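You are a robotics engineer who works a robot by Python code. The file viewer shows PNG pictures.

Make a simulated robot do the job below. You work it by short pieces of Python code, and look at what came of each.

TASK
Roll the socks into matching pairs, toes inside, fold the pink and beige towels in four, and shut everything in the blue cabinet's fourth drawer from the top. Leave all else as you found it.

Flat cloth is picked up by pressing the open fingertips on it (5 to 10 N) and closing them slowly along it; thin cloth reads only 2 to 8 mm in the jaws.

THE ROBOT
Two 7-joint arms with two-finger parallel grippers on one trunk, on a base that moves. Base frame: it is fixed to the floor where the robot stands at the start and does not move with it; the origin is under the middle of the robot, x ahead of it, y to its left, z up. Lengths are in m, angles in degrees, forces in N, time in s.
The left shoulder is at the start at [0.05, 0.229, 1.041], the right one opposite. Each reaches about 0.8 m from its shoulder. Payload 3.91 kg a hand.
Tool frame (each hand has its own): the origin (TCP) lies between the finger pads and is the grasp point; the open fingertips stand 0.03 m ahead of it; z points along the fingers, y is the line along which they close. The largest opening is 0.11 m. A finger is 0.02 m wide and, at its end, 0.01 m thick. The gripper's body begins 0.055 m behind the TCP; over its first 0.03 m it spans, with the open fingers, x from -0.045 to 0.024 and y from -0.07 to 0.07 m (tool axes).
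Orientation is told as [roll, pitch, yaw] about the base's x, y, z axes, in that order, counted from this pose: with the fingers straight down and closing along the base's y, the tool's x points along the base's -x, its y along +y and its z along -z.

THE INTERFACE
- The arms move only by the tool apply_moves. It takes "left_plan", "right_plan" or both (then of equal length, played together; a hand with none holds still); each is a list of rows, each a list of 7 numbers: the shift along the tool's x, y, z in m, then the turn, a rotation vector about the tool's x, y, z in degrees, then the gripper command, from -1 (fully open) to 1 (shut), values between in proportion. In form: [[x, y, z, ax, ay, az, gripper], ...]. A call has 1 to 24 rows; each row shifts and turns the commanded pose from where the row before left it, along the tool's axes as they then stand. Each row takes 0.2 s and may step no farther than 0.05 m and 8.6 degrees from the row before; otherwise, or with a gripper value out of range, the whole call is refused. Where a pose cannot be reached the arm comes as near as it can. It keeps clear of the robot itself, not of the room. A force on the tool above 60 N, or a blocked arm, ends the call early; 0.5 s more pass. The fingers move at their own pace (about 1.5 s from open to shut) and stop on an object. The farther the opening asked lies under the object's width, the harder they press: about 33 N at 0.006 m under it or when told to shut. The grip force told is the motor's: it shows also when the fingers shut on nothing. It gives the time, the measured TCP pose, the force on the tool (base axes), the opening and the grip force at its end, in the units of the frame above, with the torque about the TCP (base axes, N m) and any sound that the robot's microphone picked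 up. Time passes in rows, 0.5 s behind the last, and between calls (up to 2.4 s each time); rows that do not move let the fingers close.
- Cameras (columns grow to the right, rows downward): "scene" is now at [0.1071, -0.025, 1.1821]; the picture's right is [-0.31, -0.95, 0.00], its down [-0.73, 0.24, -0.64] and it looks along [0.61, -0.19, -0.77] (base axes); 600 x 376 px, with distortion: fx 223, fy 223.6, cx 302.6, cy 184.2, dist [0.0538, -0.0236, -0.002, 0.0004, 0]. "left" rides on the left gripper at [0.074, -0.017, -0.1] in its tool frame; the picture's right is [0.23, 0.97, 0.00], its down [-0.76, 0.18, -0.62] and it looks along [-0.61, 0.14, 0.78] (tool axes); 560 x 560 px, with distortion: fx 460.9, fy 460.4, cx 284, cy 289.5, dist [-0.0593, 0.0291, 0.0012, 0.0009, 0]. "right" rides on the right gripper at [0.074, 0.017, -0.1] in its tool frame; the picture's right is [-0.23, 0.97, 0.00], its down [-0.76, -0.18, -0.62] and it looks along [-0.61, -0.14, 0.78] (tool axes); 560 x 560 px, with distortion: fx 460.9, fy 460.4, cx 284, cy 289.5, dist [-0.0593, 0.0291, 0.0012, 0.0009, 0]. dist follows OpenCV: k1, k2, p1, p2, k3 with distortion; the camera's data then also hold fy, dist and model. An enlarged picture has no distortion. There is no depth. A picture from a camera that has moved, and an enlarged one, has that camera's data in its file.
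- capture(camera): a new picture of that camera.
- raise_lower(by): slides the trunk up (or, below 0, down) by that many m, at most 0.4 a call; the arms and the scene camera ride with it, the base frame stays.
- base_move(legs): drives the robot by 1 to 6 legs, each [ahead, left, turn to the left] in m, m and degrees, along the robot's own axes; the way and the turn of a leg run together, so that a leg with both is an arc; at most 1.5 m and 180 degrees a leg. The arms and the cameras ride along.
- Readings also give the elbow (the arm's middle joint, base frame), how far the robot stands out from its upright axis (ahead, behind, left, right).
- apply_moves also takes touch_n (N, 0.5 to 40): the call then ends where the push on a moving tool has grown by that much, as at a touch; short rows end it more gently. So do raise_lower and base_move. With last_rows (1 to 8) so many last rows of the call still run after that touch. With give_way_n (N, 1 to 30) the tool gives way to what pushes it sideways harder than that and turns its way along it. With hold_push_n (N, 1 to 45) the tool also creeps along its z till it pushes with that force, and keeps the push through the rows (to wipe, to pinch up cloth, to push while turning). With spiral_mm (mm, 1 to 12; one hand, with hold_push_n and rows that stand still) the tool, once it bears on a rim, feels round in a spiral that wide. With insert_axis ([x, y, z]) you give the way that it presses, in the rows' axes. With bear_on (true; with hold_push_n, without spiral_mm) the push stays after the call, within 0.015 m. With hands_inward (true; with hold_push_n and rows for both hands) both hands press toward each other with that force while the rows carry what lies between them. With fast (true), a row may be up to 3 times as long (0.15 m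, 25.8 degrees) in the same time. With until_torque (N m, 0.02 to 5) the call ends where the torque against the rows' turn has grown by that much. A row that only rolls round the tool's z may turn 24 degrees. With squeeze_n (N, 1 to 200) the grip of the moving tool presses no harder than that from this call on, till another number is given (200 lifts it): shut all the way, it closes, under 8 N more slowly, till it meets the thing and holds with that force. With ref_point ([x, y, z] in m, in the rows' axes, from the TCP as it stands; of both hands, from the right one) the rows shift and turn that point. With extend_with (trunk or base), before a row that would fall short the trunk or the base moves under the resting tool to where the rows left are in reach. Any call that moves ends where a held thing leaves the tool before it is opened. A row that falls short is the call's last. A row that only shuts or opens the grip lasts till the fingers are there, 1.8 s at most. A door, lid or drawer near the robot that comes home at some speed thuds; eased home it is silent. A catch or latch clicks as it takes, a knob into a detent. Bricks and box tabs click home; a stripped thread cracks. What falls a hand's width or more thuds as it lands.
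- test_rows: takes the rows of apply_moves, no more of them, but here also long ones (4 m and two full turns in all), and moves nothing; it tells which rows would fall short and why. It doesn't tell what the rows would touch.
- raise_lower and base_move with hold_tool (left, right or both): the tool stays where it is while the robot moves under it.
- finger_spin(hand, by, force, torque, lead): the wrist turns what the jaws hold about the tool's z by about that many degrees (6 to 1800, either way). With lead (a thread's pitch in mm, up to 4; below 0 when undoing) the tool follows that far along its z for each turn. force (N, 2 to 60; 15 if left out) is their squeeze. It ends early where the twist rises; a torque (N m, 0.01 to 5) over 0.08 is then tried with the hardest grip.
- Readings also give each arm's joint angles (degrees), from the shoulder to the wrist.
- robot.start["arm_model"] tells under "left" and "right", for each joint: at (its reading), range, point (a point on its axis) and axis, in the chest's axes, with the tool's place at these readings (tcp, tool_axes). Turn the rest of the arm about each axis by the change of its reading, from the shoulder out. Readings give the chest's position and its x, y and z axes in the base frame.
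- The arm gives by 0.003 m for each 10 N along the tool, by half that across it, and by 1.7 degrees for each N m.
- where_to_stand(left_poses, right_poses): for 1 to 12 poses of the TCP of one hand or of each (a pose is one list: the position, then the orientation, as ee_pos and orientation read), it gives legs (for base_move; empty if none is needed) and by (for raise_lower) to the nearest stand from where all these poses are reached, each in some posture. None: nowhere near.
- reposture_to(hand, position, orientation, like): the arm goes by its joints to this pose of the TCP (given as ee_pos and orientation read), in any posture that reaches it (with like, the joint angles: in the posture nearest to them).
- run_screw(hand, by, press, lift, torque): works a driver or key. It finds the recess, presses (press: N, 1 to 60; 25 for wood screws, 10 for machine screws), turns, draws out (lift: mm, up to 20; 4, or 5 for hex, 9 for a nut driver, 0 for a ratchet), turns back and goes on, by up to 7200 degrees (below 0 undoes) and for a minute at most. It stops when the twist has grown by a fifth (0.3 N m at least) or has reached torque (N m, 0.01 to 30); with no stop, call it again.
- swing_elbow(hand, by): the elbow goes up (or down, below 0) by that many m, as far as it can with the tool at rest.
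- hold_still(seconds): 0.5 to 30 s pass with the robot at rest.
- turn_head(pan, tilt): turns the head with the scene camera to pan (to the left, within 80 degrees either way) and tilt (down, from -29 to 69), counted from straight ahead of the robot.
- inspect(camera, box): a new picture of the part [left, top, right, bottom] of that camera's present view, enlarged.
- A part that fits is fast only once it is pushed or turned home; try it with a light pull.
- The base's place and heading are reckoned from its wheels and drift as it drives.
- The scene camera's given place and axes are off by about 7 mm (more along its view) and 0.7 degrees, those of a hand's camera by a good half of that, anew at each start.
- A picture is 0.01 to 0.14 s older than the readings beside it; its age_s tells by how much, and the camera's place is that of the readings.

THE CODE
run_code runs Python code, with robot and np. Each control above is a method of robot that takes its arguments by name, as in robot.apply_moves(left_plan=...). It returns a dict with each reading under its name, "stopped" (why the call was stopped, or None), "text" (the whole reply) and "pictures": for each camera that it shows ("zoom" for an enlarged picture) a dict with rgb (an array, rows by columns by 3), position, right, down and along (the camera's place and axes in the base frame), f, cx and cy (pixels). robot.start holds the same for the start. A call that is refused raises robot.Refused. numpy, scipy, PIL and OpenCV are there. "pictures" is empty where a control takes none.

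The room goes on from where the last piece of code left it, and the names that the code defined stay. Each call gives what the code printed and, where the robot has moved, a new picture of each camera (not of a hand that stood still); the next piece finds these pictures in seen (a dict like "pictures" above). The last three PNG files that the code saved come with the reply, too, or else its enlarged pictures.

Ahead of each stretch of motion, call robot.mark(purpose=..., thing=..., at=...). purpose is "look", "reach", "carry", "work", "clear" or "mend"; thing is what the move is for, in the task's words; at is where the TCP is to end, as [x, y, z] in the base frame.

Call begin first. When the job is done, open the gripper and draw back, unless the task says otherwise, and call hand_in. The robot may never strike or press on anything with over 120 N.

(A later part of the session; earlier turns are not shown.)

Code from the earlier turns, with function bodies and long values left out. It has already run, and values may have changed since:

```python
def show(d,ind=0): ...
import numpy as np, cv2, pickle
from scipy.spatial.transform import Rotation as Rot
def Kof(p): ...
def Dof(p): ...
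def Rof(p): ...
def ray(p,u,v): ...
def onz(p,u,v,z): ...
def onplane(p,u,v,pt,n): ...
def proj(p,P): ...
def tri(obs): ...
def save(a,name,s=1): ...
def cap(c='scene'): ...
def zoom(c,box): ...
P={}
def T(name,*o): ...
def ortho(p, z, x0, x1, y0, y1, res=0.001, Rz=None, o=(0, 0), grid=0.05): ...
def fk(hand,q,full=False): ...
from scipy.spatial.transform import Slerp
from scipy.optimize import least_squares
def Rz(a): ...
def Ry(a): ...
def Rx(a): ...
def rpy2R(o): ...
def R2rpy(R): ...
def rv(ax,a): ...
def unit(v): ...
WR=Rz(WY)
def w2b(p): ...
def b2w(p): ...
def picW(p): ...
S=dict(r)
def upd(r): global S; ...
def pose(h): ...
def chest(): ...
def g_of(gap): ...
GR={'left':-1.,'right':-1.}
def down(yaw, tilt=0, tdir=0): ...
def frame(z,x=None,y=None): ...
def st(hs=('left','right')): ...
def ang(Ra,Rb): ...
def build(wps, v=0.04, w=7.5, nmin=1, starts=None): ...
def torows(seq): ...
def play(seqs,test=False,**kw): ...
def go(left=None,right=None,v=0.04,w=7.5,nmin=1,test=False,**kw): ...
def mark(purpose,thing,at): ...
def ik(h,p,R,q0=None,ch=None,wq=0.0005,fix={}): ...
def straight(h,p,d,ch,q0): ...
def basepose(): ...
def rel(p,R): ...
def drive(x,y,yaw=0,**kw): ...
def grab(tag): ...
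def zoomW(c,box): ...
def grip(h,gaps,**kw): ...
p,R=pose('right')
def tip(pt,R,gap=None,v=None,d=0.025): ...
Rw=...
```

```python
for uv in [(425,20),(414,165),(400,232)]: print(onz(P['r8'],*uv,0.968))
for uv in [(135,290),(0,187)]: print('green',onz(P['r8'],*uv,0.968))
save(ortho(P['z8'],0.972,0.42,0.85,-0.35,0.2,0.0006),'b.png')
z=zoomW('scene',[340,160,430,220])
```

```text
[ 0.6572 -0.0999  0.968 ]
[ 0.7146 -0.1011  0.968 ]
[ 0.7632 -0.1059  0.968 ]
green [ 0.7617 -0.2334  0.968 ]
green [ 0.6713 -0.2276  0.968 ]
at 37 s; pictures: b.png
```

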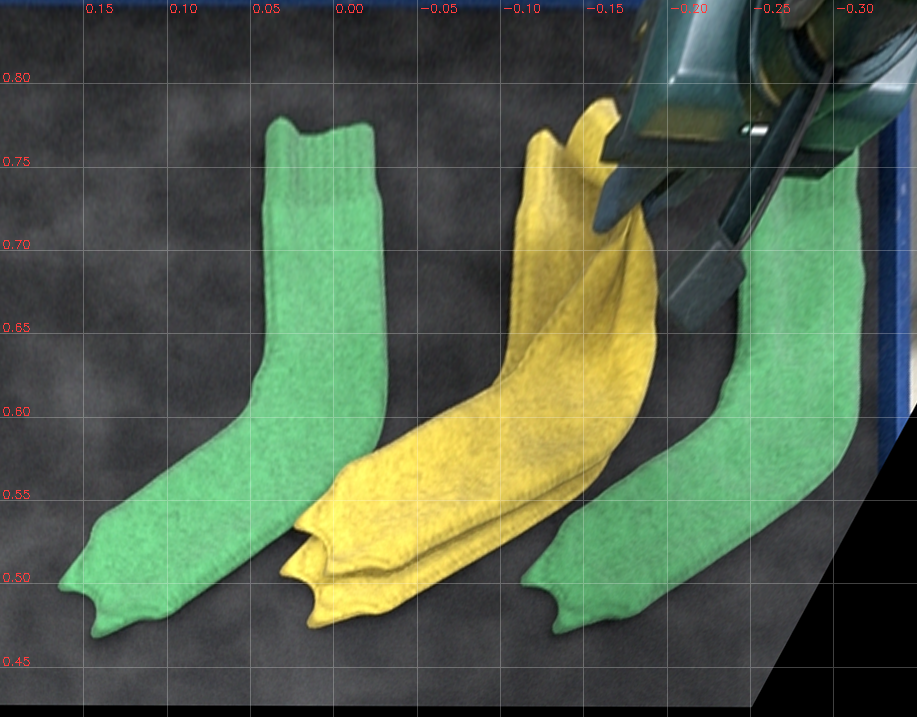

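```python
Rg=down(-2,30,0)
mark('reach','yellow pair',(0.70,-0.138,0.993))
go(right=[((0.688,-0.137,1.009),Rg,None)],v=0.01)
grip('right',[0.03,0.06,0.098])
st(['right']);grab('9');P['z9']=zoomW('scene',[290,110,470,230])
```

```text
t 40.1 stopped: None | base [0.0065 0.1635] -0.4 chest z 1.2808
right [ 0.6888 -0.1368  1.0097] rpy [  1.1 -29.6  -2. ] z [ 0.49  0.   -0.87] F [0.1 0.5 0. ] gap 0.0977 gf 0.0 q [82.1, 35.5, -96.8, 58.3, -104.0, 50.2, -148.7] elb [ 0.32 -0.23  1.24]
at 40 s; pictures: scene, right, 069_zoom.png
```

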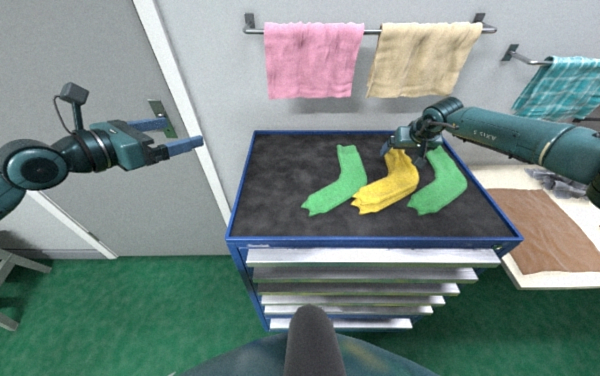

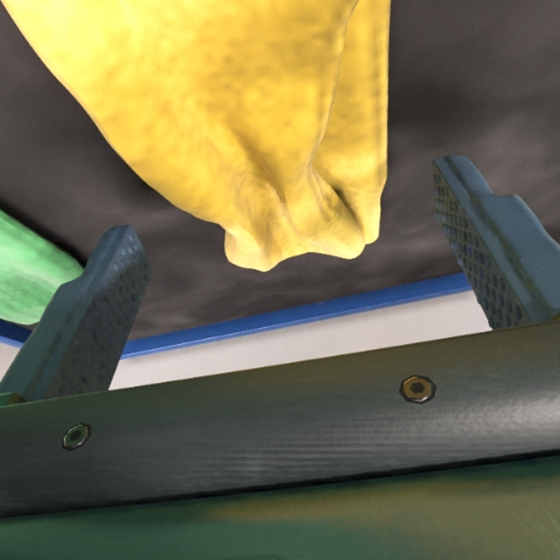

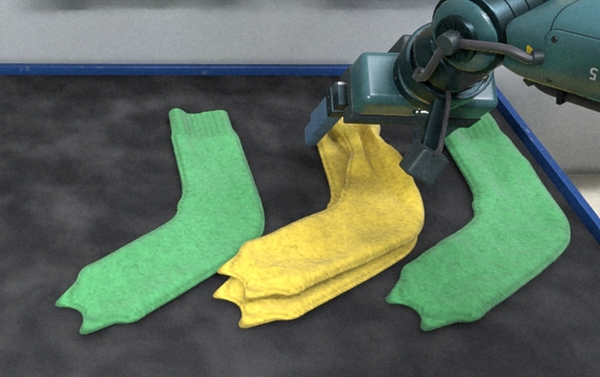

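```python
Rg=down(-2,30,0)@np.eye(3)
Rg=down(-2,30,-2)
go(right=[((0.702,-0.138,1.0),Rg,None),((0.703,-0.138,0.985),Rg,None,0.004)],v=0.008,touch_n=3);st(['right'])
grip('right',[0.075,0.055,0.04,0.025,0.0],squeeze_n=15);st(['right'])
grab('10');P['z10']=zoomW('scene',[290,110,470,230])
```

```text
STOPPED stopped in row 6 (right hand): the force on the tool changed by as much as was asked; the commanded pose now lies on the row's line, as far along as the tool got
t 42.2 stopped: stopped in row 6 (right hand): the force on the tool changed by as much as was asked; the commanded pose now lies on the row's line, as far along as the tool got | base [0.0065 0.1635] -0.3 chest z 1.2807
right [ 0.7022 -0.1381  0.9907] rpy [  0.  -30.1  -1.9] z [ 0.5  -0.02 -0.87] F [-0.1  0.2  0.4] gap 0.0977 gf 0.0 q [79.9, 31.5, -96.6, 50.8, -103.6, 47.9, -151.4] elb [ 0.33 -0.21  1.23]
t 48.4 stopped: None | base [0.0065 0.1635] -0.4 chest z 1.2808
right [ 0.7018 -0.1379  0.9911] rpy [ -0.  -30.2  -1.9] z [ 0.5  -0.02 -0.86] F [-0.2  0.6  0.7] gap 0.0072 gf 14.6 q [80.0, 31.6, -96.7, 51.2, -103.8, 47.8, -151.1] elb [ 0.33 -0.21  1.23]
at 48 s; pictures: scene, right, 076_zoom.png
```

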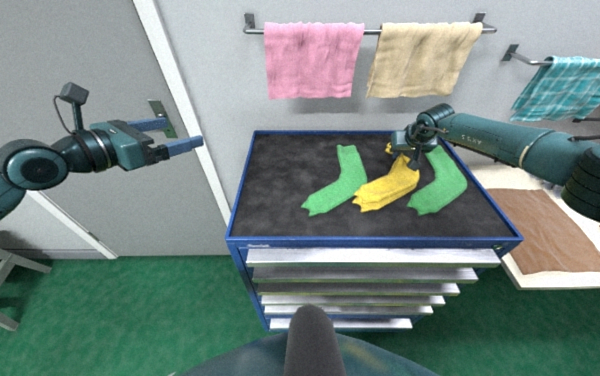

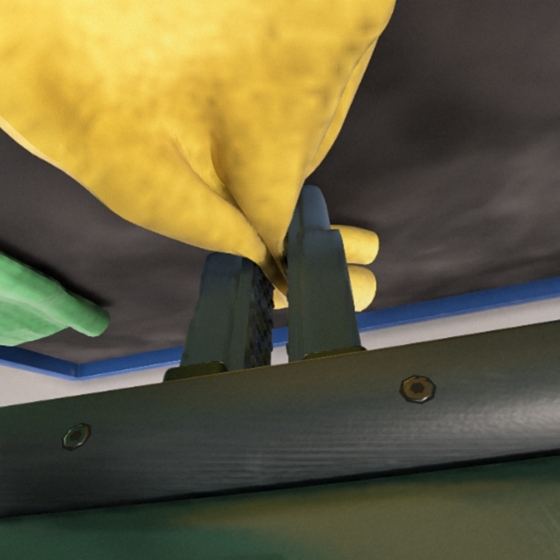

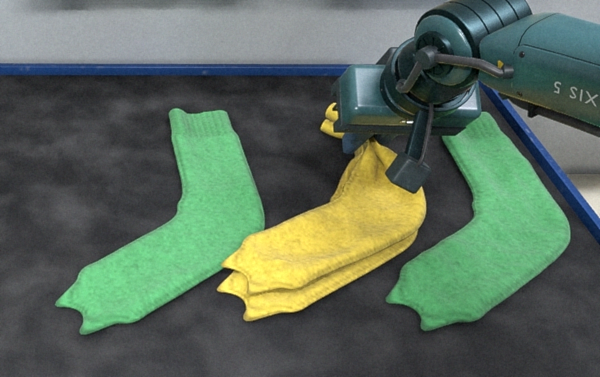

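```python
ch=chest()
def dirv(az,pitch): return np.array([np.cos(np.radians(az))*np.cos(np.radians(pitch)),np.sin(np.radians(az))*np.cos(np.radians(pitch)),-np.sin(np.radians(pitch))])
for p in [(0.54,0.22,1.10),(0.52,0.2,1.12),(0.5,0.22,1.1)]:
  for az in (-55,-65):
    for pit in (15,25,35):
        q,a,B,el=straight('left',p,dirv(az,pit),ch,[90,40,-110,100]);print(p,az,pit,np.round(q),'err',np.round(np.linalg.norm(a-p),4),'az,pit',np.round([np.degrees(np.arctan2(B[1,2],B[0,2])),-np.degrees(np.arcsin(B[2,2]))]),'elbow',np.round(el,2))
```

```text
(0.54, 0.22, 1.1) -55 15 [ 76.  49. -97. 104.] err 0.0009 az,pit [-58.  14.] elbow [0.27 0.61 1.23]
(0.54, 0.22, 1.1) -55 25 [  99.   43. -120.  104.] err 0.0012 az,pit [-59.  25.] elbow [0.29 0.59 1.31]
(0.54, 0.22, 1.1) -55 35 [ 115.   33. -137.  104.] err 0.0007 az,pit [-57.  36.] elbow [0.31 0.55 1.38]
(0.54, 0.22, 1.1) -65 15 [  81.   48. -102.  104.] err 0.0023 az,pit [-58.  16.] elbow [0.28 0.61 1.24]
(0.54, 0.22, 1.1) -65 25 [  99.   43. -120.  104.] err 0.0019 az,pit [-59.  25.] elbow [0.29 0.59 1.31]
(0.54, 0.22, 1.1) -65 35 [ 113.   35. -135.  104.] err 0.0021 az,pit [-58.  34.] elbow [0.31 0.56 1.37]
(0.52, 0.2, 1.12) -55 15 [  80.   48. -100.  108.] err 0.0022 az,pit [-61.  14.] elbow [0.28 0.61 1.24]
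(0.52, 0.2, 1.12) -55 25 [ 104.   42. -123.  108.] err 0.0023 az,pit [-62.  26.] elbow [0.3  0.58 1.33]
(0.52, 0.2, 1.12) -55 35 [ 120.   30. -139.  108.] err 0.0014 az,pit [-60.  36.] elbow [0.3  0.53 1.41]
(0.52, 0.2, 1.12) -65 15 [  84.   48. -103.  108.] err 0.0011 az,pit [-62.  16.] elbow [0.28 0.61 1.25]
(0.52, 0.2, 1.12) -65 25 [ 103.   42. -122.  108.] err 0.0008 az,pit [-62.  25.] elbow [0.3  0.58 1.33]
(0.52, 0.2, 1.12) -65 35 [ 117.   33. -136.  108.] err 0.0013 az,pit [-61.  34.] elbow [0.3  0.55 1.39]
(0.5, 0.22, 1.1) -55 15 [ 73.  53. -95. 111.] err 0.0021 az,pit [-61.  13.] elbow [0.25 0.63 1.22]
(0.5, 0.22, 1.1) -55 25 [  99.   48. -121.  111.] err 0.0025 az,pit [-63.  25.] elbow [0.28 0.61 1.31]
(0.5, 0.22, 1.1) -55 35 [ 118.   36. -139.  111.] err 0.002 az,pit [-61.  36.] elbow [0.29 0.56 1.39]
(0.5, 0.22, 1.1) -65 15 [  79.   52. -101.  111.] err 0.0012 az,pit [-62.  16.] elbow [0.26 0.62 1.24]
(0.5, 0.22, 1.1) -65 25 [ 100.   47. -122.  111.] err 0.0007 az,pit [-63.  25.] elbow [0.28 0.61 1.31]
(0.5, 0.22, 1.1) -65 35 [ 115.   38. -137.  111.] err 0.0008 az,pit [-62.  35.] elbow [0.29 0.57 1.38]
at 48 s; pictures: none, as the robot has not moved
```

```python
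Rw=[tip((0.70,-0.132,1.06),down(0,33,0)),tip((0.60,-0.07,1.25),down(10,48,10)),tip((0.575,0.06,1.33),down(25,55,25)),tip((0.578,0.16,1.335),down(33,58,33),None,0.02)]
go(right=Rw,v=0.03,test=True)
mark('carry','yellow pair',Rw[-1][0])
go(right=Rw,v=0.03);st(['right'])
grab('11');P['z11']=zoomW('scene',[200,10,400,200]);save(P['l11']['rgb'],'a.png');save(P['z11']['rgb'],'b.png',1.6)
```

```text
21 rows; every row is in reach
t 53.1 stopped: None | base [0.0065 0.1635] -0.4 chest z 1.2805
right [0.5615 0.1483 1.3475] rpy [  0.1 -58.3  32.6] z [ 0.72  0.46 -0.53] F [-0.1  1.5 -2.2] gap 0.0072 gf 13.6 q [109.2, 30.7, -83.5, 99.6, -109.7, 58.3, -133.6] elb [ 0.32 -0.21  1.37]
at 54 s; pictures: scene, right, a.png, b.png
```

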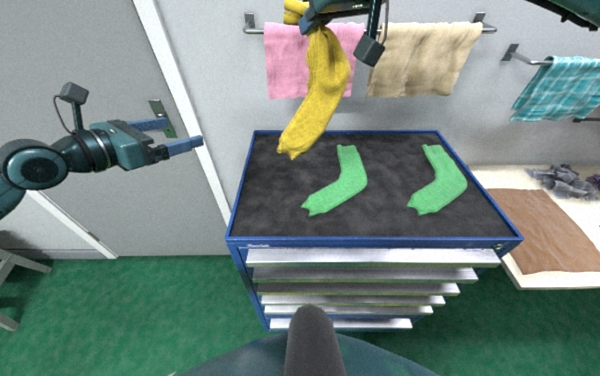

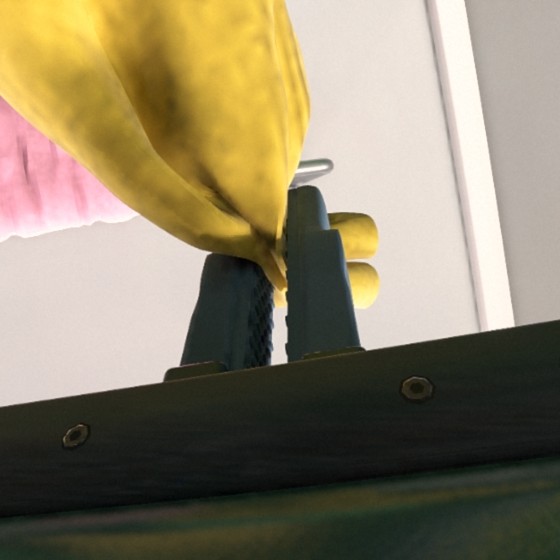

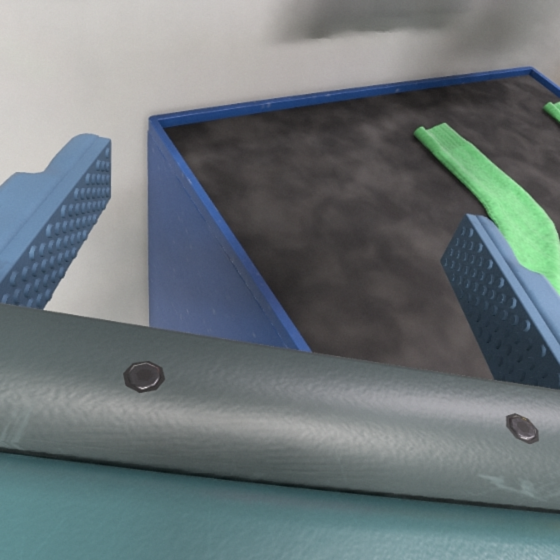

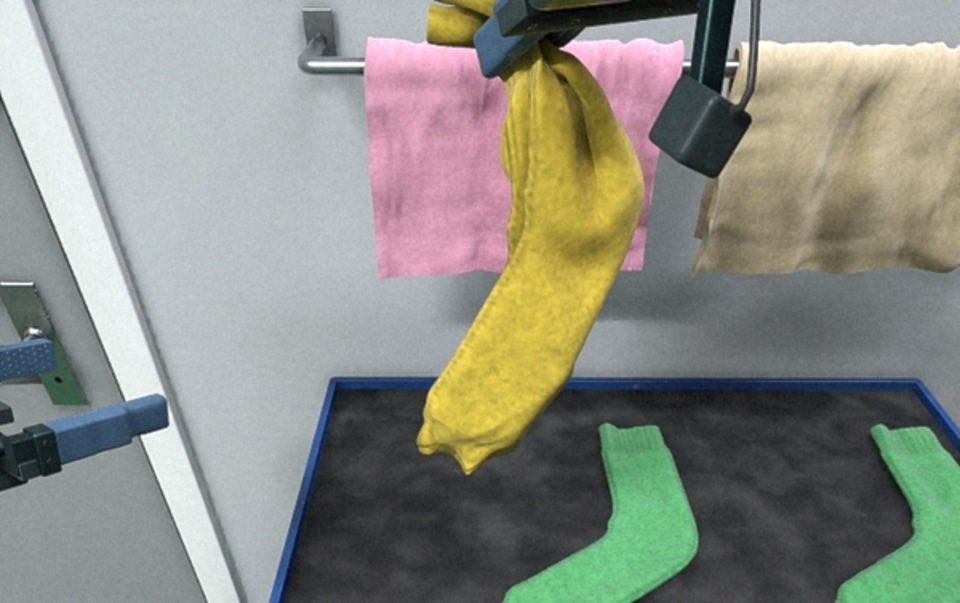

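```python
def wpose(h,q):
    c,Rc=chest();a,B=fk(h,q);return Rc@a+c,Rc@B
def mandrel(p,d,xdir,q0=[110,35,-130,104],near=300):
    q,a,B,el=straight('left',p,d,chest(),q0)
    best=None
    for s in np.arange(near-180,near+180,0.5):
        e=wpose('left',list(q)+[s/2,0,s/2])[1][:,0]@unit(xdir)
        if best is None or e>best[0]: best=(e,s)
    return list(q)+[best[1]/2,0,best[1]/2]
def repost(h,q):
    p,R=wpose(h,q)
    return upd(robot.reposture_to(hand=h,position=[float(x) for x in w2b(p)],orientation=[float(x) for x in R2rpy(WR@R)],like=[float(x) for x in q]))
for x in (0.53,0.55,0.57): print([onplane(P['z11'],u,v,(x,0.22,0),dirv(33,0)) for u,v in [(263,277),(293,295),(400,125),(320,160)]])
d=dirv(-57,33);toe=np.array([0.545,0.222,1.115])
qf=mandrel(toe,d,(0,0,1));print(np.round(qf),wpose('left',qf))
qp=mandrel(toe-0.11*d,d,(0,0,1));print(np.round(qp),wpose('left',qp))
q0=np.array(S['left_joint angles'])
for t in np.linspace(0,1,7): print(wpose('left',q0+(np.array(qp)-q0)*t)[0])
```

```text
[array([0.5384, 0.2071, 1.1234]), array([0.5595, 0.1746, 1.0807]), array([0.6354, 0.0577, 1.2521]), array([0.5789, 0.1447, 1.2383])]
[array([0.557 , 0.2091, 1.1096]), array([0.5791, 0.1752, 1.0649]), array([0.6584, 0.053 , 1.2441]), array([0.5994, 0.144 , 1.2297])]
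[array([0.5757, 0.2112, 1.0958]), array([0.5987, 0.1758, 1.0492]), array([0.6814, 0.0484, 1.2361]), array([0.6198, 0.1433, 1.221 ])]
[ 115.   35. -135.  104.  142.    0.  142.] (array([0.545, 0.222, 1.115]), array([[ 0.2949, -0.8372,  0.4606],
       [-0.4568, -0.5469, -0.7016],
       [ 0.8393, -0.0035, -0.5437]]))
[ 133.   52. -146.  121.  142.    0.  142.] (array([0.4949, 0.2969, 1.1732]), array([[ 0.2883, -0.7938,  0.5355],
       [-0.3788, -0.6081, -0.6976],
       [ 0.8794, -0.0017, -0.476 ]]))
[0.5278 0.4317 1.1595]
[0.5198 0.3444 1.1773]
[0.5009 0.2748 1.1907]
[0.4807 0.2307 1.1928]
[0.4704 0.2177 1.1842]
[0.4761 0.2394 1.1736]
[0.4949 0.2969 1.1732]
at 54 s; pictures: none, as the robot has not moved
```

```python
toe=np.array([0.555,0.193,1.10])
sockline=np.array([toe+(np.array([0.60,0.11,1.24])-toe)*t for t in np.linspace(0,1,12)])
def clear(h,qa,qb,gap=0.11):
    out=[]
    for t in np.linspace(0,1,11):
        p,R=wpose(h,np.array(qa)+(np.array(qb)-np.array(qa))*t)
        pts=[p+R@np.array([0,s*(gap/2+0.005),z]) for s in(-1,1) for z in(0.03,0,-0.04)]
        out.append(min(np.linalg.norm(sockline-x,axis=1).min() for x in pts))
    return np.round(out,3)
for back,pit in((0.11,20),(0.13,20),(0.13,12),(0.15,15)):
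    qp=mandrel(toe-back*dirv(-57,20),dirv(-57,pit),(0,0,1));print(back,pit,np.round(qp),wpose('left',qp)[0],wpose('left',qp)[1][:,2],clear('left',q0,qp))
```

```text
0.11 20 [ 102.   60. -120.  117.  133.    0.  133.] [0.4986 0.2795 1.1376] [ 0.5231 -0.7803 -0.3428] [0.184 0.153 0.131 0.118 0.113 0.112 0.096 0.086 0.082 0.086 0.099]
0.13 20 [ 107.   64. -124.  120.  134.    0.  134.] [0.4882 0.2949 1.1444] [ 0.5383 -0.7694 -0.3438] [0.184 0.153 0.132 0.122 0.119 0.116 0.103 0.096 0.095 0.102 0.114]
0.13 12 [ 81.  68. -98. 120. 129.   0. 129.] [0.4881 0.2945 1.1445] [ 0.5728 -0.7901 -0.2183] [0.184 0.16  0.142 0.131 0.124 0.121 0.12  0.119 0.118 0.116 0.114]
0.15 15 [  96.   71. -113.  123.  131.    0.  131.] [0.4778 0.31   1.1512] [ 0.5761 -0.7722 -0.2677] [0.184 0.157 0.14  0.13  0.127 0.127 0.129 0.125 0.124 0.128 0.13 ]
at 54 s; pictures: none, as the robot has not moved
```

```python
qp=mandrel(toe-0.12*dirv(-57,20),dirv(-57,20),(0,0,1))
mark('reach','toes of the yellow pair',wpose('left',qp)[0])
repost('left',qp);st()
grab('12');P['z12']=zoomW('scene',[200,10,400,200]);save(P['z12']['rgb'],'b.png',1.6)
```

```text
t 57.5 stopped: None | base [0.0065 0.1635] -0.4 chest z 1.2839
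left [0.4931 0.2875 1.1408] rpy [  0.2  69.9 124.6] z [ 0.53 -0.77 -0.34] F [ 0.3 -0.1  0.5] gap 0.1098 gf 0.0 q [103.3, 62.1, -121.4, 118.6, 131.6, 0.1, 134.5] elb [0.22 0.66 1.31]
right [0.5613 0.148  1.3476] rpy [  0.1 -58.2  32.6] z [ 0.72  0.46 -0.53] F [-0.1  1.4 -2. ] gap 0.0072 gf 14.0 q [109.0, 30.9, -83.7, 100.0, -110.1, 58.1, -133.3] elb [ 0.32 -0.21  1.38]
at 57 s; pictures: scene, left, b.png
```

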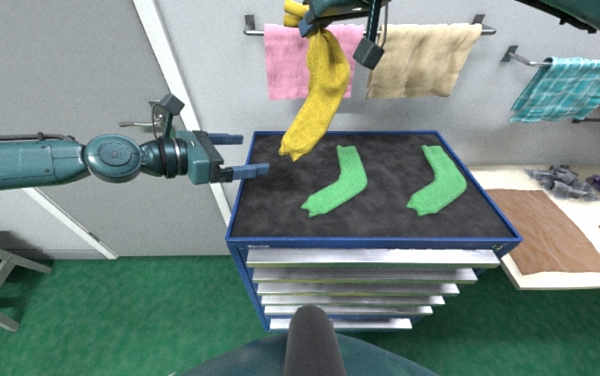

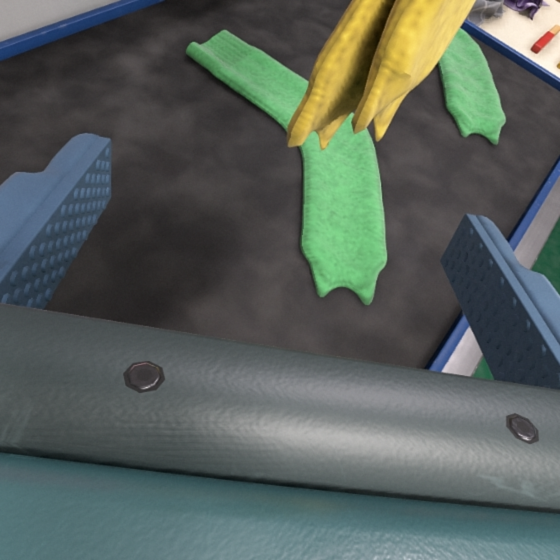

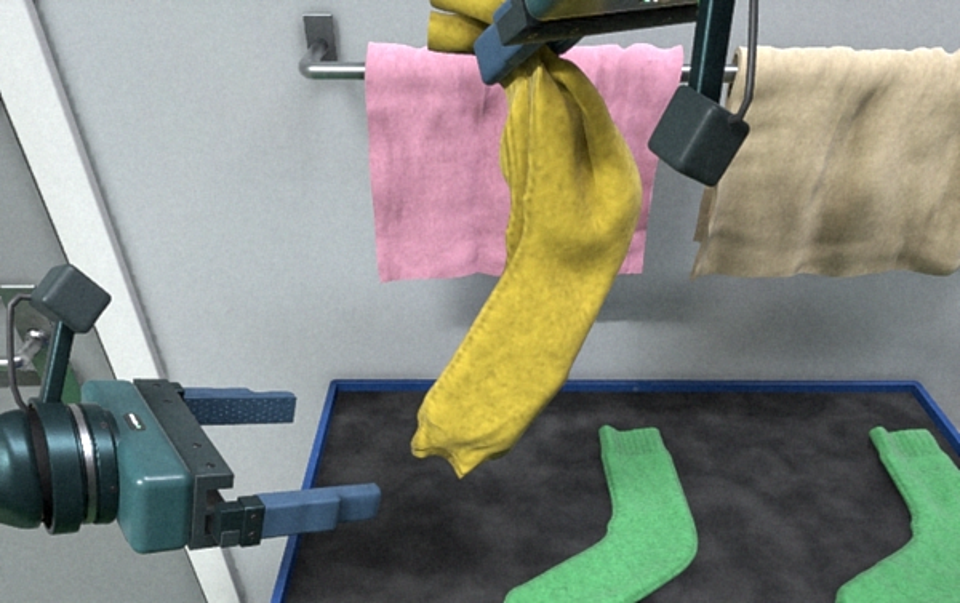

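```python
ta=T('near a',(P['l12'],355,132),(P['z12'],258,282))
tb=T('near b',(P['l12'],379,141),(P['z12'],287.5,298))
p,R=pose('left')
print('in tool',R.T@(ta-p),R.T@(tb-p))
z=zoomW('scene',[265,125,325,175]);P['z12b']=z
z2=zoomW('left',[260,0,480,220])
print(robot.test_rows(left_plan=[[0,0,0,0,0,27,-1]]*24)['text'])
# check the scene camera against the left fingers
im=P['z12']['rgb'].copy()
for s in(-1,1):
  for zz in(0.03,0,-0.03,-0.055):
    for xx in(-0.01,0.01):
        u,v=proj(P['z12'],p+R@np.array([xx,s*0.055,zz]))[0];cv2.circle(im,(int(round(u)),int(round(v))),1,(255,0,0),-1)
save(im[200:377,0:350],'a.png',3)
```

```text
near a [0.518  0.211  1.1342] [0.0007 0.0007]
near b [0.5163 0.1797 1.1135] [0.0006 0.0006]
in tool [0.0203 0.0227 0.0747] [0.0094 0.0417 0.1052]
left hand would fall short: row 23, 24 (row 23: joint 5, 7 at its end (1 is at the shoulder); short by 0.002 m and 18.0 degrees; another posture of the arm reaches the last pose; with extend_with the robot looks for a place from which the rows are in reach)
at 57 s; pictures: scene, a.png
```

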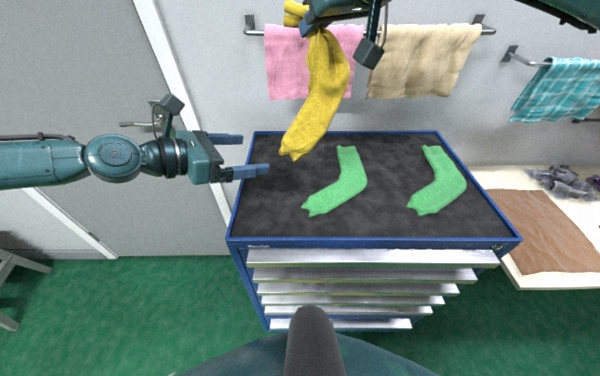

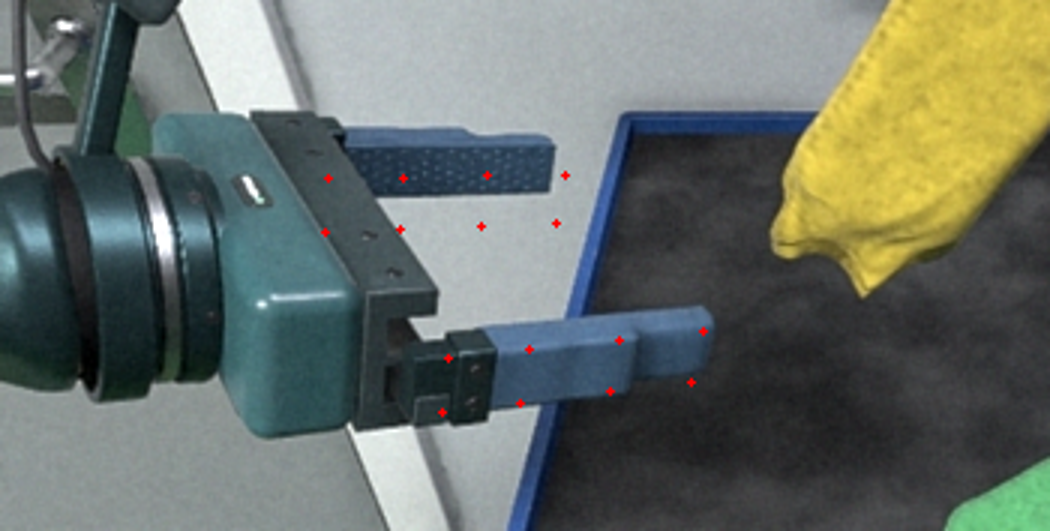

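```python
p,R=pose('left')
obs=[(P['z12'],p+R@np.array([0.01,-0.055,0.03]),(184.5,245.3)),(P['z12'],p+R@np.array([-0.01,-0.055,0.03]),(183.5,263.8)),
     (P['z12'],p+R@np.array([0.01,0.065,0.03]),(238,306.5)),(P['z12'],p+R@np.array([-0.01,0.065,0.03]),(235.5,325))]
for pc,X,uv in obs: print(np.array(uv)-proj(pc,X)[0])
def shifted(pc,dx):
    q=dict(pc);q['position']=np.array(pc['position'])+Rof(pc)@np.array(dx);return q
f=lambda x:np.r_[np.concatenate([proj(shifted(pc,x),X)[0]-uv for pc,X,uv in obs]),np.array(x)*100]
SC=least_squares(f,[0,0,0]).x;print(SC,f(SC))
zc=shifted(P['z12'],SC)
ta=T('near a',(P['l12'],355,132),(zc,258,282));tb=T('near b',(P['l12'],379,141),(zc,287.5,298))
print('in tool',R.T@(ta-p),R.T@(tb-p))
save(P['z12b']['rgb'],'a.png',1.5);save(z2['rgb'],'b.png',1.3)
```

```text
[ -3.1223 -12.6321]
[-1.5767 -9.8059]
[-0.9032 -9.3185]
[ 0.7233 -7.5714]
[-0.0032  0.0075  0.0223] [ 0.7916  1.7365 -0.8181 -0.1654  0.8973 -0.3282 -0.9421 -0.9758 -0.3236  0.7531  2.2251]
near a [0.5158 0.2104 1.1287] [0.0044 0.0044]
near b [0.5137 0.1803 1.109 ] [0.0044 0.0044]
in tool [0.0148 0.0248 0.0759] [0.0045 0.0436 0.1049]
at 57 s; pictures: a.png, b.png
```

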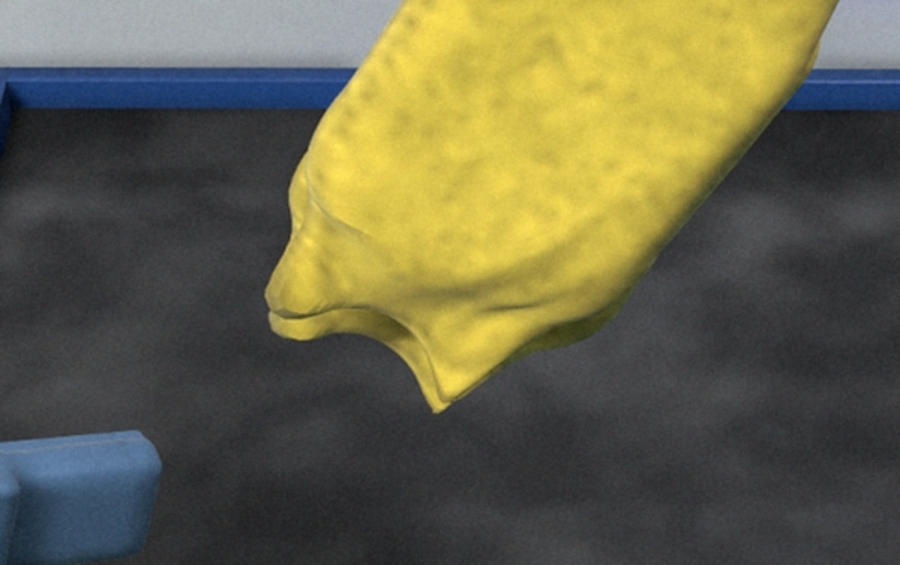

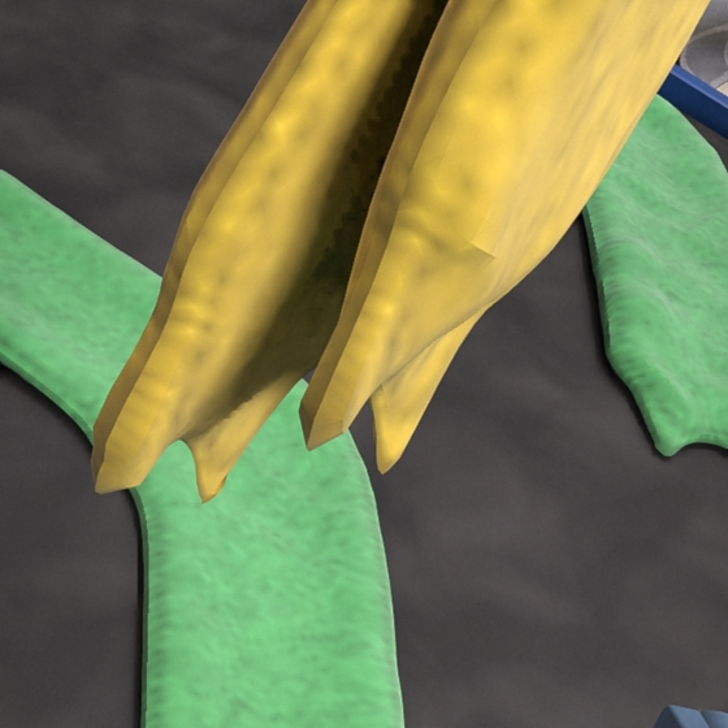

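```python
p,R=pose('left');tc=p+R@np.array([0.011,0.021,0.0925]);print(tc)
d=dirv(-61,33);up=dirv(-61,33-90)
tgt=tc+0.022*up+0.005*d
qf=mandrel(tgt,d,(0,0,1));pf,Rf=wpose('left',qf);print(np.round(qf),pf,Rf)
q0=np.array(S['left_joint angles'])
for t in np.linspace(0,1,6):
    a,B=wpose('left',q0+(np.array(qf)-q0)*t);print(B.T@(tc-a))
mark('reach','toes of the yellow pair',pf)
repost('left',qf);st()
grab('13');P['z13']=zoomW('scene',[220,30,380,200]);save(P['z13']['rgb'],'b.png',1.6)
```

```text
[0.527  0.2008 1.1194]
[ 117.   31. -134.  105.  144.    0.  144.] [0.5346 0.1865 1.135 ] [[ 0.275  -0.8633  0.4231]
 [-0.4648 -0.5046 -0.7276]
 [ 0.8416  0.0034 -0.54  ]]
[0.011  0.0213 0.0925]
[0.0077 0.0137 0.0697]
[0.0032 0.0079 0.0481]
[-0.0031  0.0038  0.0282]
[-0.0115  0.001   0.0104]
[-0.0219 -0.0006 -0.0052]
t 59.1 stopped: None | base [0.0065 0.1635] -0.4 chest z 1.2839
left [0.5351 0.1869 1.1352] rpy [  0.5  57.5 120.9] z [ 0.43 -0.73 -0.54] F [ 0.2 -0.2  0.1] gap 0.1098 gf 0.1 q [116.8, 31.0, -134.2, 104.9, 142.4, 0.2, 145.7] elb [0.31 0.54 1.39]
right [0.5613 0.1482 1.3476] rpy [  0.1 -58.3  32.6] z [ 0.72  0.46 -0.53] F [-0.   1.3 -2. ] gap 0.0072 gf 14.2 q [109.0, 30.9, -83.7, 99.9, -110.1, 58.1, -133.3] elb [ 0.32 -0.21  1.38]
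at 59 s; pictures: scene, left, b.png
```

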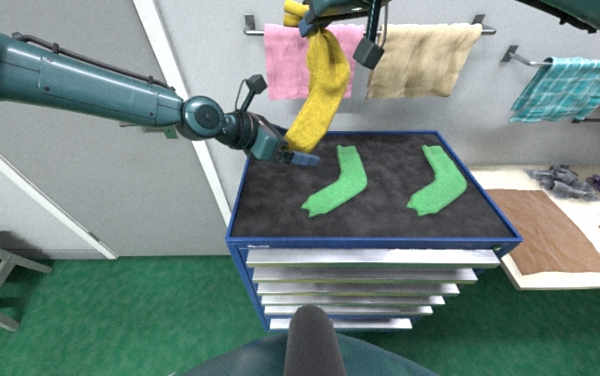

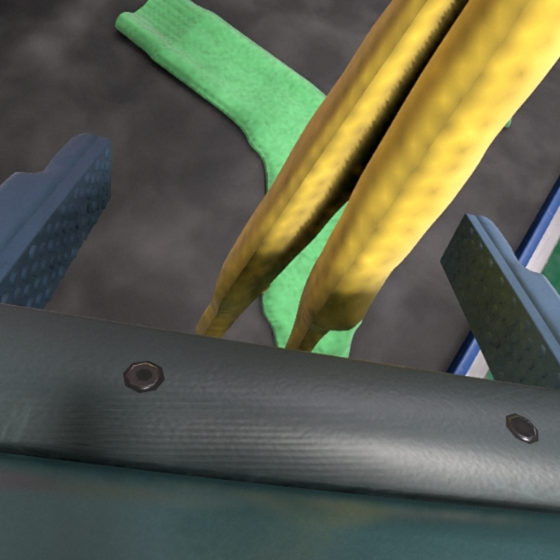

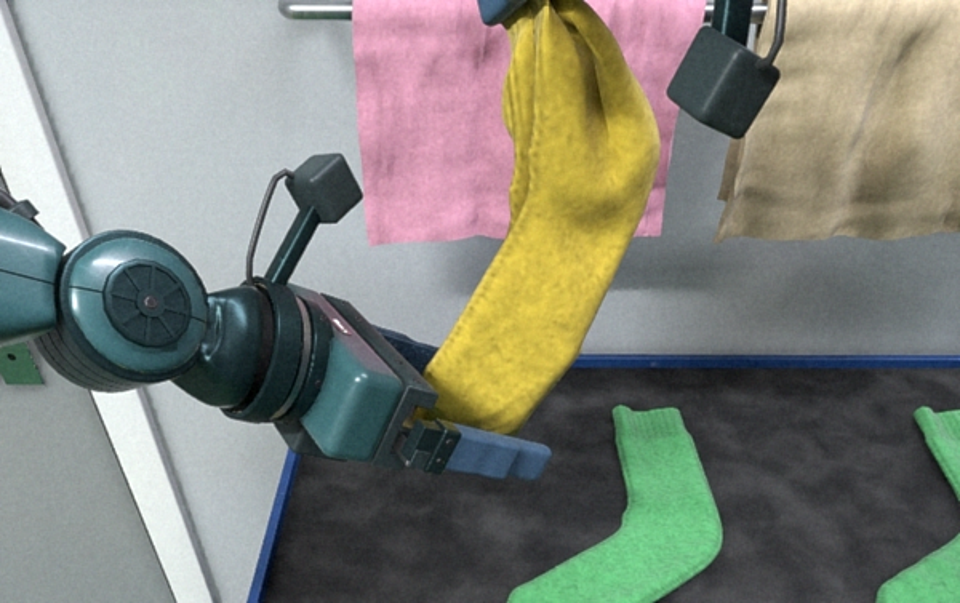

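```python
grip('left',[0.08,0.05,0.03,0.0],squeeze_n=20);st()
grab('14');P['z14']=zoomW('scene',[220,30,380,200]);save(P['z14']['rgb'],'b.png',1.6)
print(robot.test_rows(left_plan=[[0,0,0,0,0,27,1]]*24)['text'])
```

```text
t 63.2 stopped: None | base [0.0065 0.1635] -0.4 chest z 1.2839
left [0.5345 0.1866 1.1351] rpy [  0.5  57.5 121. ] z [ 0.43 -0.73 -0.54] F [0.4 0.1 0.3] gap 0.0038 gf 33.2 q [116.9, 30.8, -134.4, 105.0, 142.5, 0.4, 145.8] elb [0.31 0.54 1.39]
right [0.5614 0.148  1.3476] rpy [  0.1 -58.3  32.6] z [ 0.72  0.46 -0.53] F [-0.1  1.2 -2.2] gap 0.0072 gf 13.9 q [109.0, 30.9, -83.7, 99.9, -110.1, 58.1, -133.3] elb [ 0.32 -0.21  1.38]
left hand would fall short: row 24 (row 24: joint 5, 7 at its end (1 is at the shoulder); short by 0.002 m and 23.0 degrees; another posture of the arm reaches the last pose; with extend_with the robot looks for a place from which the rows are in reach)
at 64 s; pictures: scene, left, b.png
```

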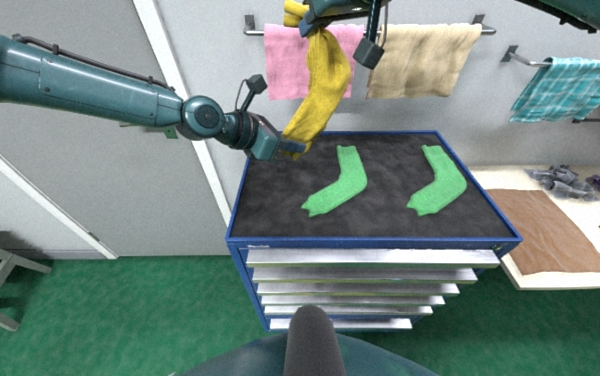

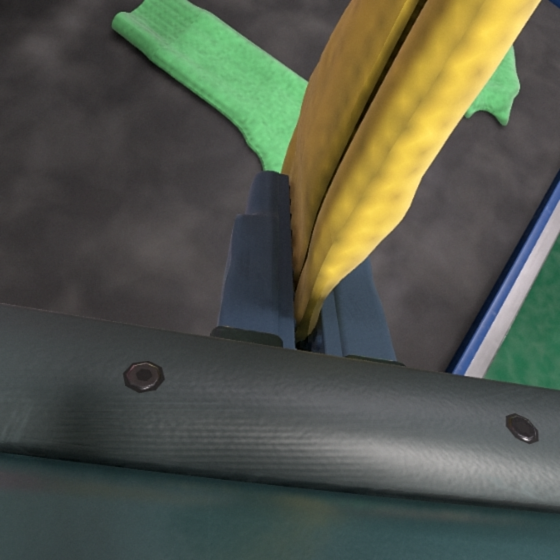

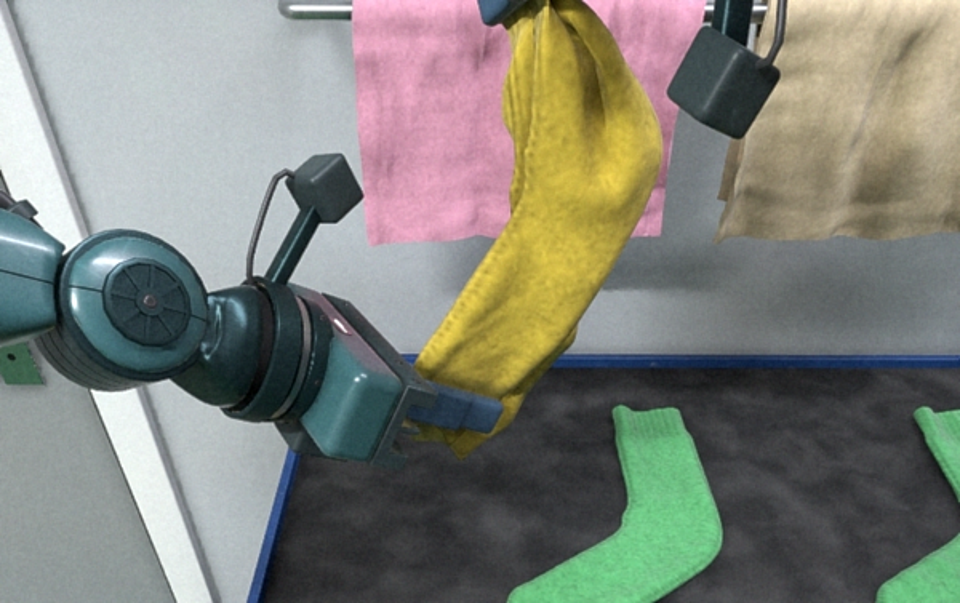

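```python
pA,RA=pose('left');U_,N_,D_=RA.T.copy();TH=0.
def Bpose(a,u,n,phi):
    R=frame(-(np.cos(np.radians(phi))*U_+np.sin(np.radians(phi))*N_),y=-D_)
    return pA+a*D_+u*U_+n*N_-0.025*R[:,2],R
def Bnow():
    p,R=pose('right');x=p+0.025*R[:,2]-pA;return np.array([x@D_,x@U_,x@N_])
print(Bnow())
def used(th,t=0.008):
    x=np.radians(np.arange(0,th,0.5)+0.25);hx=0.01+t/2;hy=0.018+t/2
    h=np.where(x<np.pi/2,hx*np.sin(x),hx*abs(np.sin(x))+hy*abs(np.cos(x)))+np.clip((x-np.radians(400))/np.radians(90),0,1)*t*1.2
    return float(h.sum()*np.radians(0.5))
print([round(used(t),3) for t in range(0,631,90)])
def wind(th1,B1,phi1,test=False,step=8.4,shape=None,**kw):
    global TH
    N=max(2,int(np.ceil(abs(th1-TH)/step)));pb,Rb=pose('right');b0=Bnow();pe,Re=Bpose(*B1,phi1)
    sl=Slerp([0,1],Rot.from_matrix([Rb,Re]));pl,Rl=pose('left')
    Ls=[(pl,Rl,GR['left'])];Rs=[(pb,Rb,GR['right'])]
    for i in range(1,N+1):
        s=i/N;th=TH+(th1-TH)*s
        f=(used(th)-used(TH))/(used(th1)-used(TH)) if TH>=45 else s
        b=b0+(np.array(B1)-b0)*np.array([s,f,s]);R=sl(s).as_matrix()
        Ls.append((pA,RA@Rz(th),GR['left']));Rs.append((pA+b[0]*D_+b[1]*U_+b[2]*N_-0.025*R[:,2],R,GR['right']))
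    r=play({'left':Ls,'right':Rs},test,**kw)
    if not test: TH=th1
    return r
for B1,phi in(((-0.025,0.21,0),58),((-0.015,0.06,0.02),58),((-0.015,0.06,0.0),30)):
    q,e,a=ik('right',*Bpose(*B1,phi));print(np.round(q),e,a)
wind(90,(-0.027,0.208,-0.005),58,test=True)
mark('work','yellow pair, rolled from the toes',pA)
wind(90,(-0.027,0.208,-0.005),58);st();print(Bnow())
grab('15');P['z15']=zoomW('scene',[230,30,410,200]);save(P['z15']['rgb'],'b.png',1.6)
```

```text
[-0.0683  0.193  -0.0238]
[0.0, 0.014, 0.05, 0.086, 0.122, 0.16, 0.21, 0.261]
[  98.   43.  -75.  100.  -92.   47. -131.] 3.350037862383538e-07 0.00023262150296457656
[  82.   43.  -79.  117. -126.   41. -106.] 1.0896442140142325e-06 0.0006822954235777498
[  89.   31.  -77.   89.  -79.   62. -145.] 6.101962840031042e-07 0.00042803718060439936
11 rows; every row is in reach
t 66.8 stopped: None | base [0.0065 0.1635] -0.4 chest z 1.2813
left [0.534  0.1864 1.1352] rpy [-57.3   0.3  30.4] z [ 0.42 -0.73 -0.54] F [ 0.6 -0.7  1.3] gap 0.0042 gf 21.2 q [116.4, 31.5, -133.0, 105.0, 88.7, -1.1, 109.0] elb [0.31 0.54 1.39]
right [0.5714 0.0969 1.3374] rpy [ 49.9 -45.1  -9.8] z [ 0.58  0.68 -0.45] F [-0.1  1.8 -3.9] gap 0.0068 gf 12.9 q [98.0, 42.0, -74.7, 98.2, -91.7, 47.3, -131.1] elb [ 0.3  -0.26  1.32]
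[-0.0277  0.2088 -0.0063]
at 67 s; pictures: scene, right, left, b.png
```

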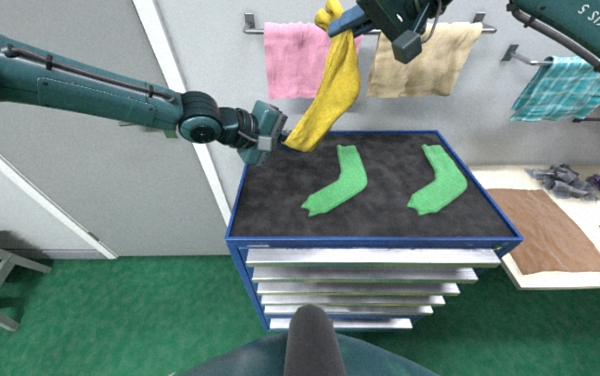

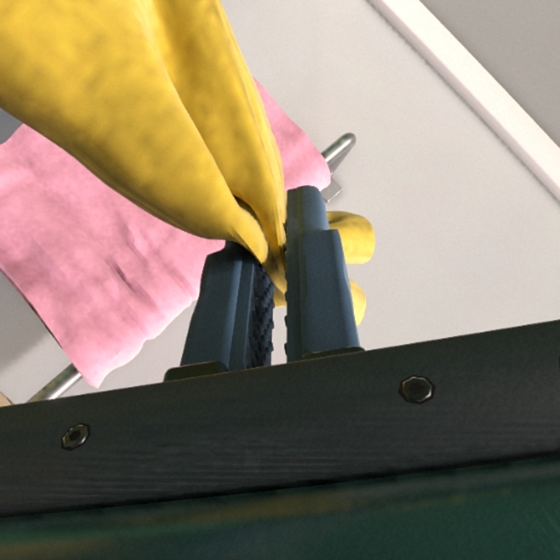

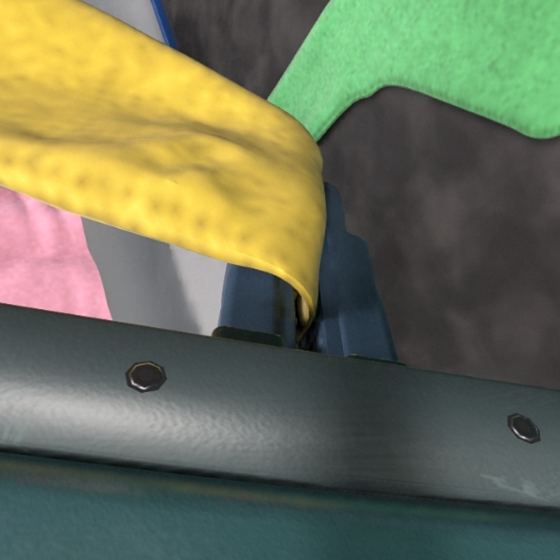

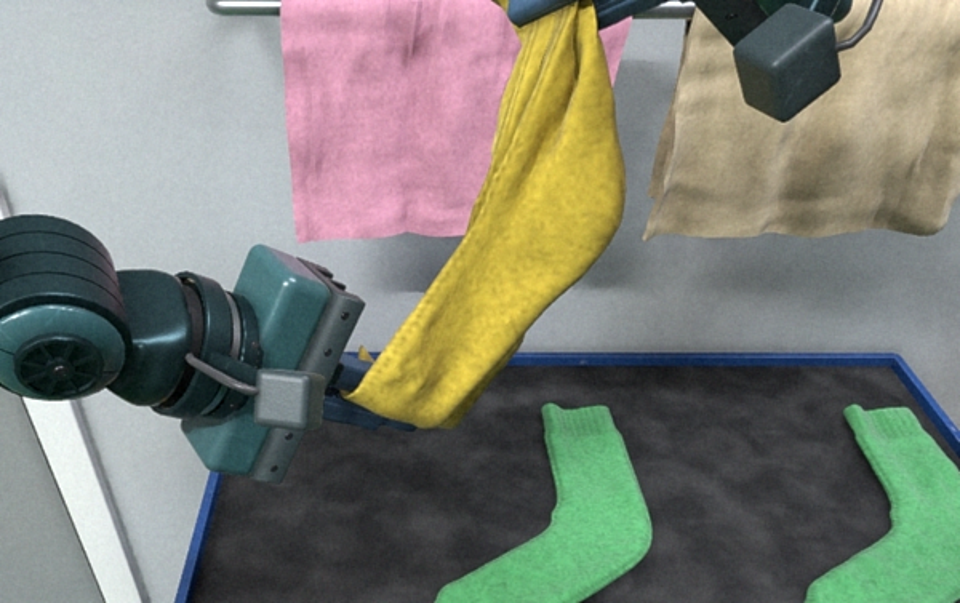

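```python
def planeview(p,o,ex,ey,xr,yr,res=0.0005,grid=0.02):
    # ex -> right, ey -> up
    xs=np.arange(xr[0],xr[1],res);ys=np.arange(yr[1],yr[0],-res);Y,X=np.meshgrid(ys,xs,indexing='ij')
    W=np.array(o)+X.reshape(-1,1)*np.array(ex)+Y.reshape(-1,1)*np.array(ey)
    c=(W-np.array(p['position']))@Rof(p);x=c[:,0]/c[:,2];y=c[:,1]/c[:,2];r2=x*x+y*y;k=Dof(p)
    f=1+k[0]*r2+k[1]*r2*r2;u=p['f']*(x*f+2*k[2]*x*y+k[3]*(r2+2*x*x))+p['cx'];v=p.get('fy',p['f'])*(y*f+k[2]*(r2+2*y*y)+2*k[3]*x*y)+p['cy'];u[c[:,2]<0.005]=-9
    im=cv2.remap(p['rgb'],u.reshape(X.shape).astype('f4'),v.reshape(X.shape).astype('f4'),cv2.INTER_CUBIC).copy();ov=im.copy()
    for g in np.arange(np.ceil(xr[0]/grid),xr[1]/grid)*grid:
        j=int(round((g-xr[0])/res));cv2.line(ov,(j,0),(j,im.shape[0]),(255,255,255),1)
        for I in(im,ov): cv2.putText(I,'%d'%round(g*100),(j+2,12),0,0.4,(255,40,40),1)
    for g in np.arange(np.ceil(yr[0]/grid),yr[1]/grid)*grid:
        i=int(round((yr[1]-g)/res));cv2.line(ov,(0,i),(im.shape[1],i),(255,255,255),1)
        for I in(im,ov): cv2.putText(I,'%d'%round(g*100),(2,i-2),0,0.4,(255,40,40),1)
    return cv2.addWeighted(im,0.75,ov,0.25,0)
def rollview(tag,n=0.012,yr=(-0.07,0.22)):
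    grab(tag);z=zoomW('scene',[235,35,405,195]);P['z'+tag]=z
    save(planeview(shifted(z,SC),pA+n*N_,D_,U_,(-0.13,0.13),yr,0.0004),'b.png')
rollview('15b')
```

```text
at 67 s; pictures: b.png
```

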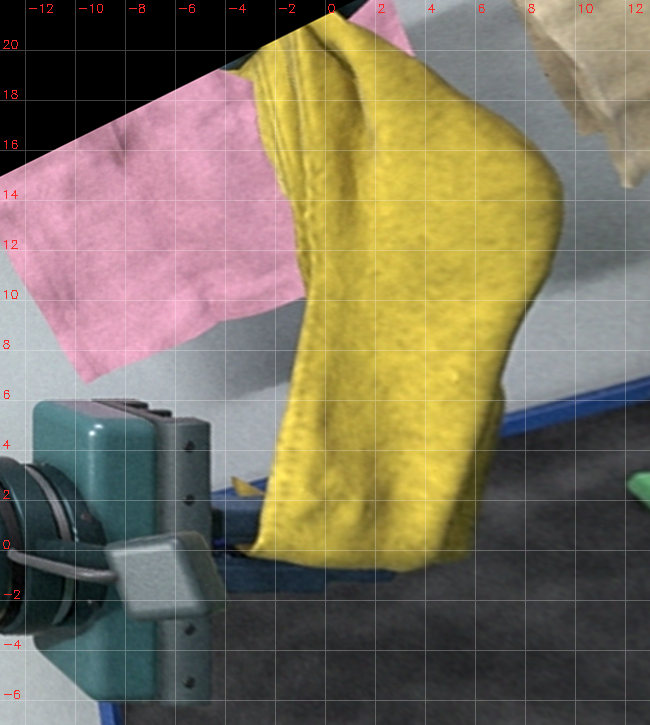

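```python
wind(200,(-0.072,0.162,0.005),58);st();print(Bnow());rollview('16')
```

```text
t 70.2 stopped: None | base [0.0065 0.1635] -0.4 chest z 1.2811
left [0.5346 0.1864 1.1346] rpy [ 27.7 -52.4 -93.1] z [ 0.43 -0.73 -0.54] F [ 0.2 -0.3  2.1] gap 0.0042 gf 20.5 q [105.7, 37.8, -118.3, 105.0, 85.0, -12.3, -5.5] elb [0.31 0.57 1.34]
right [0.5286 0.1449 1.3208] rpy [ 49.7 -45.4  -9.8] z [ 0.58  0.67 -0.45] F [ 0.3  1.8 -4.6] gap 0.0068 gf 13.8 q [98.7, 39.2, -77.0, 107.9, -104.4, 47.3, -113.7] elb [ 0.31 -0.25  1.32]
[-0.0719  0.1609  0.006 ]
at 70 s; pictures: scene, right, left, b.png
```

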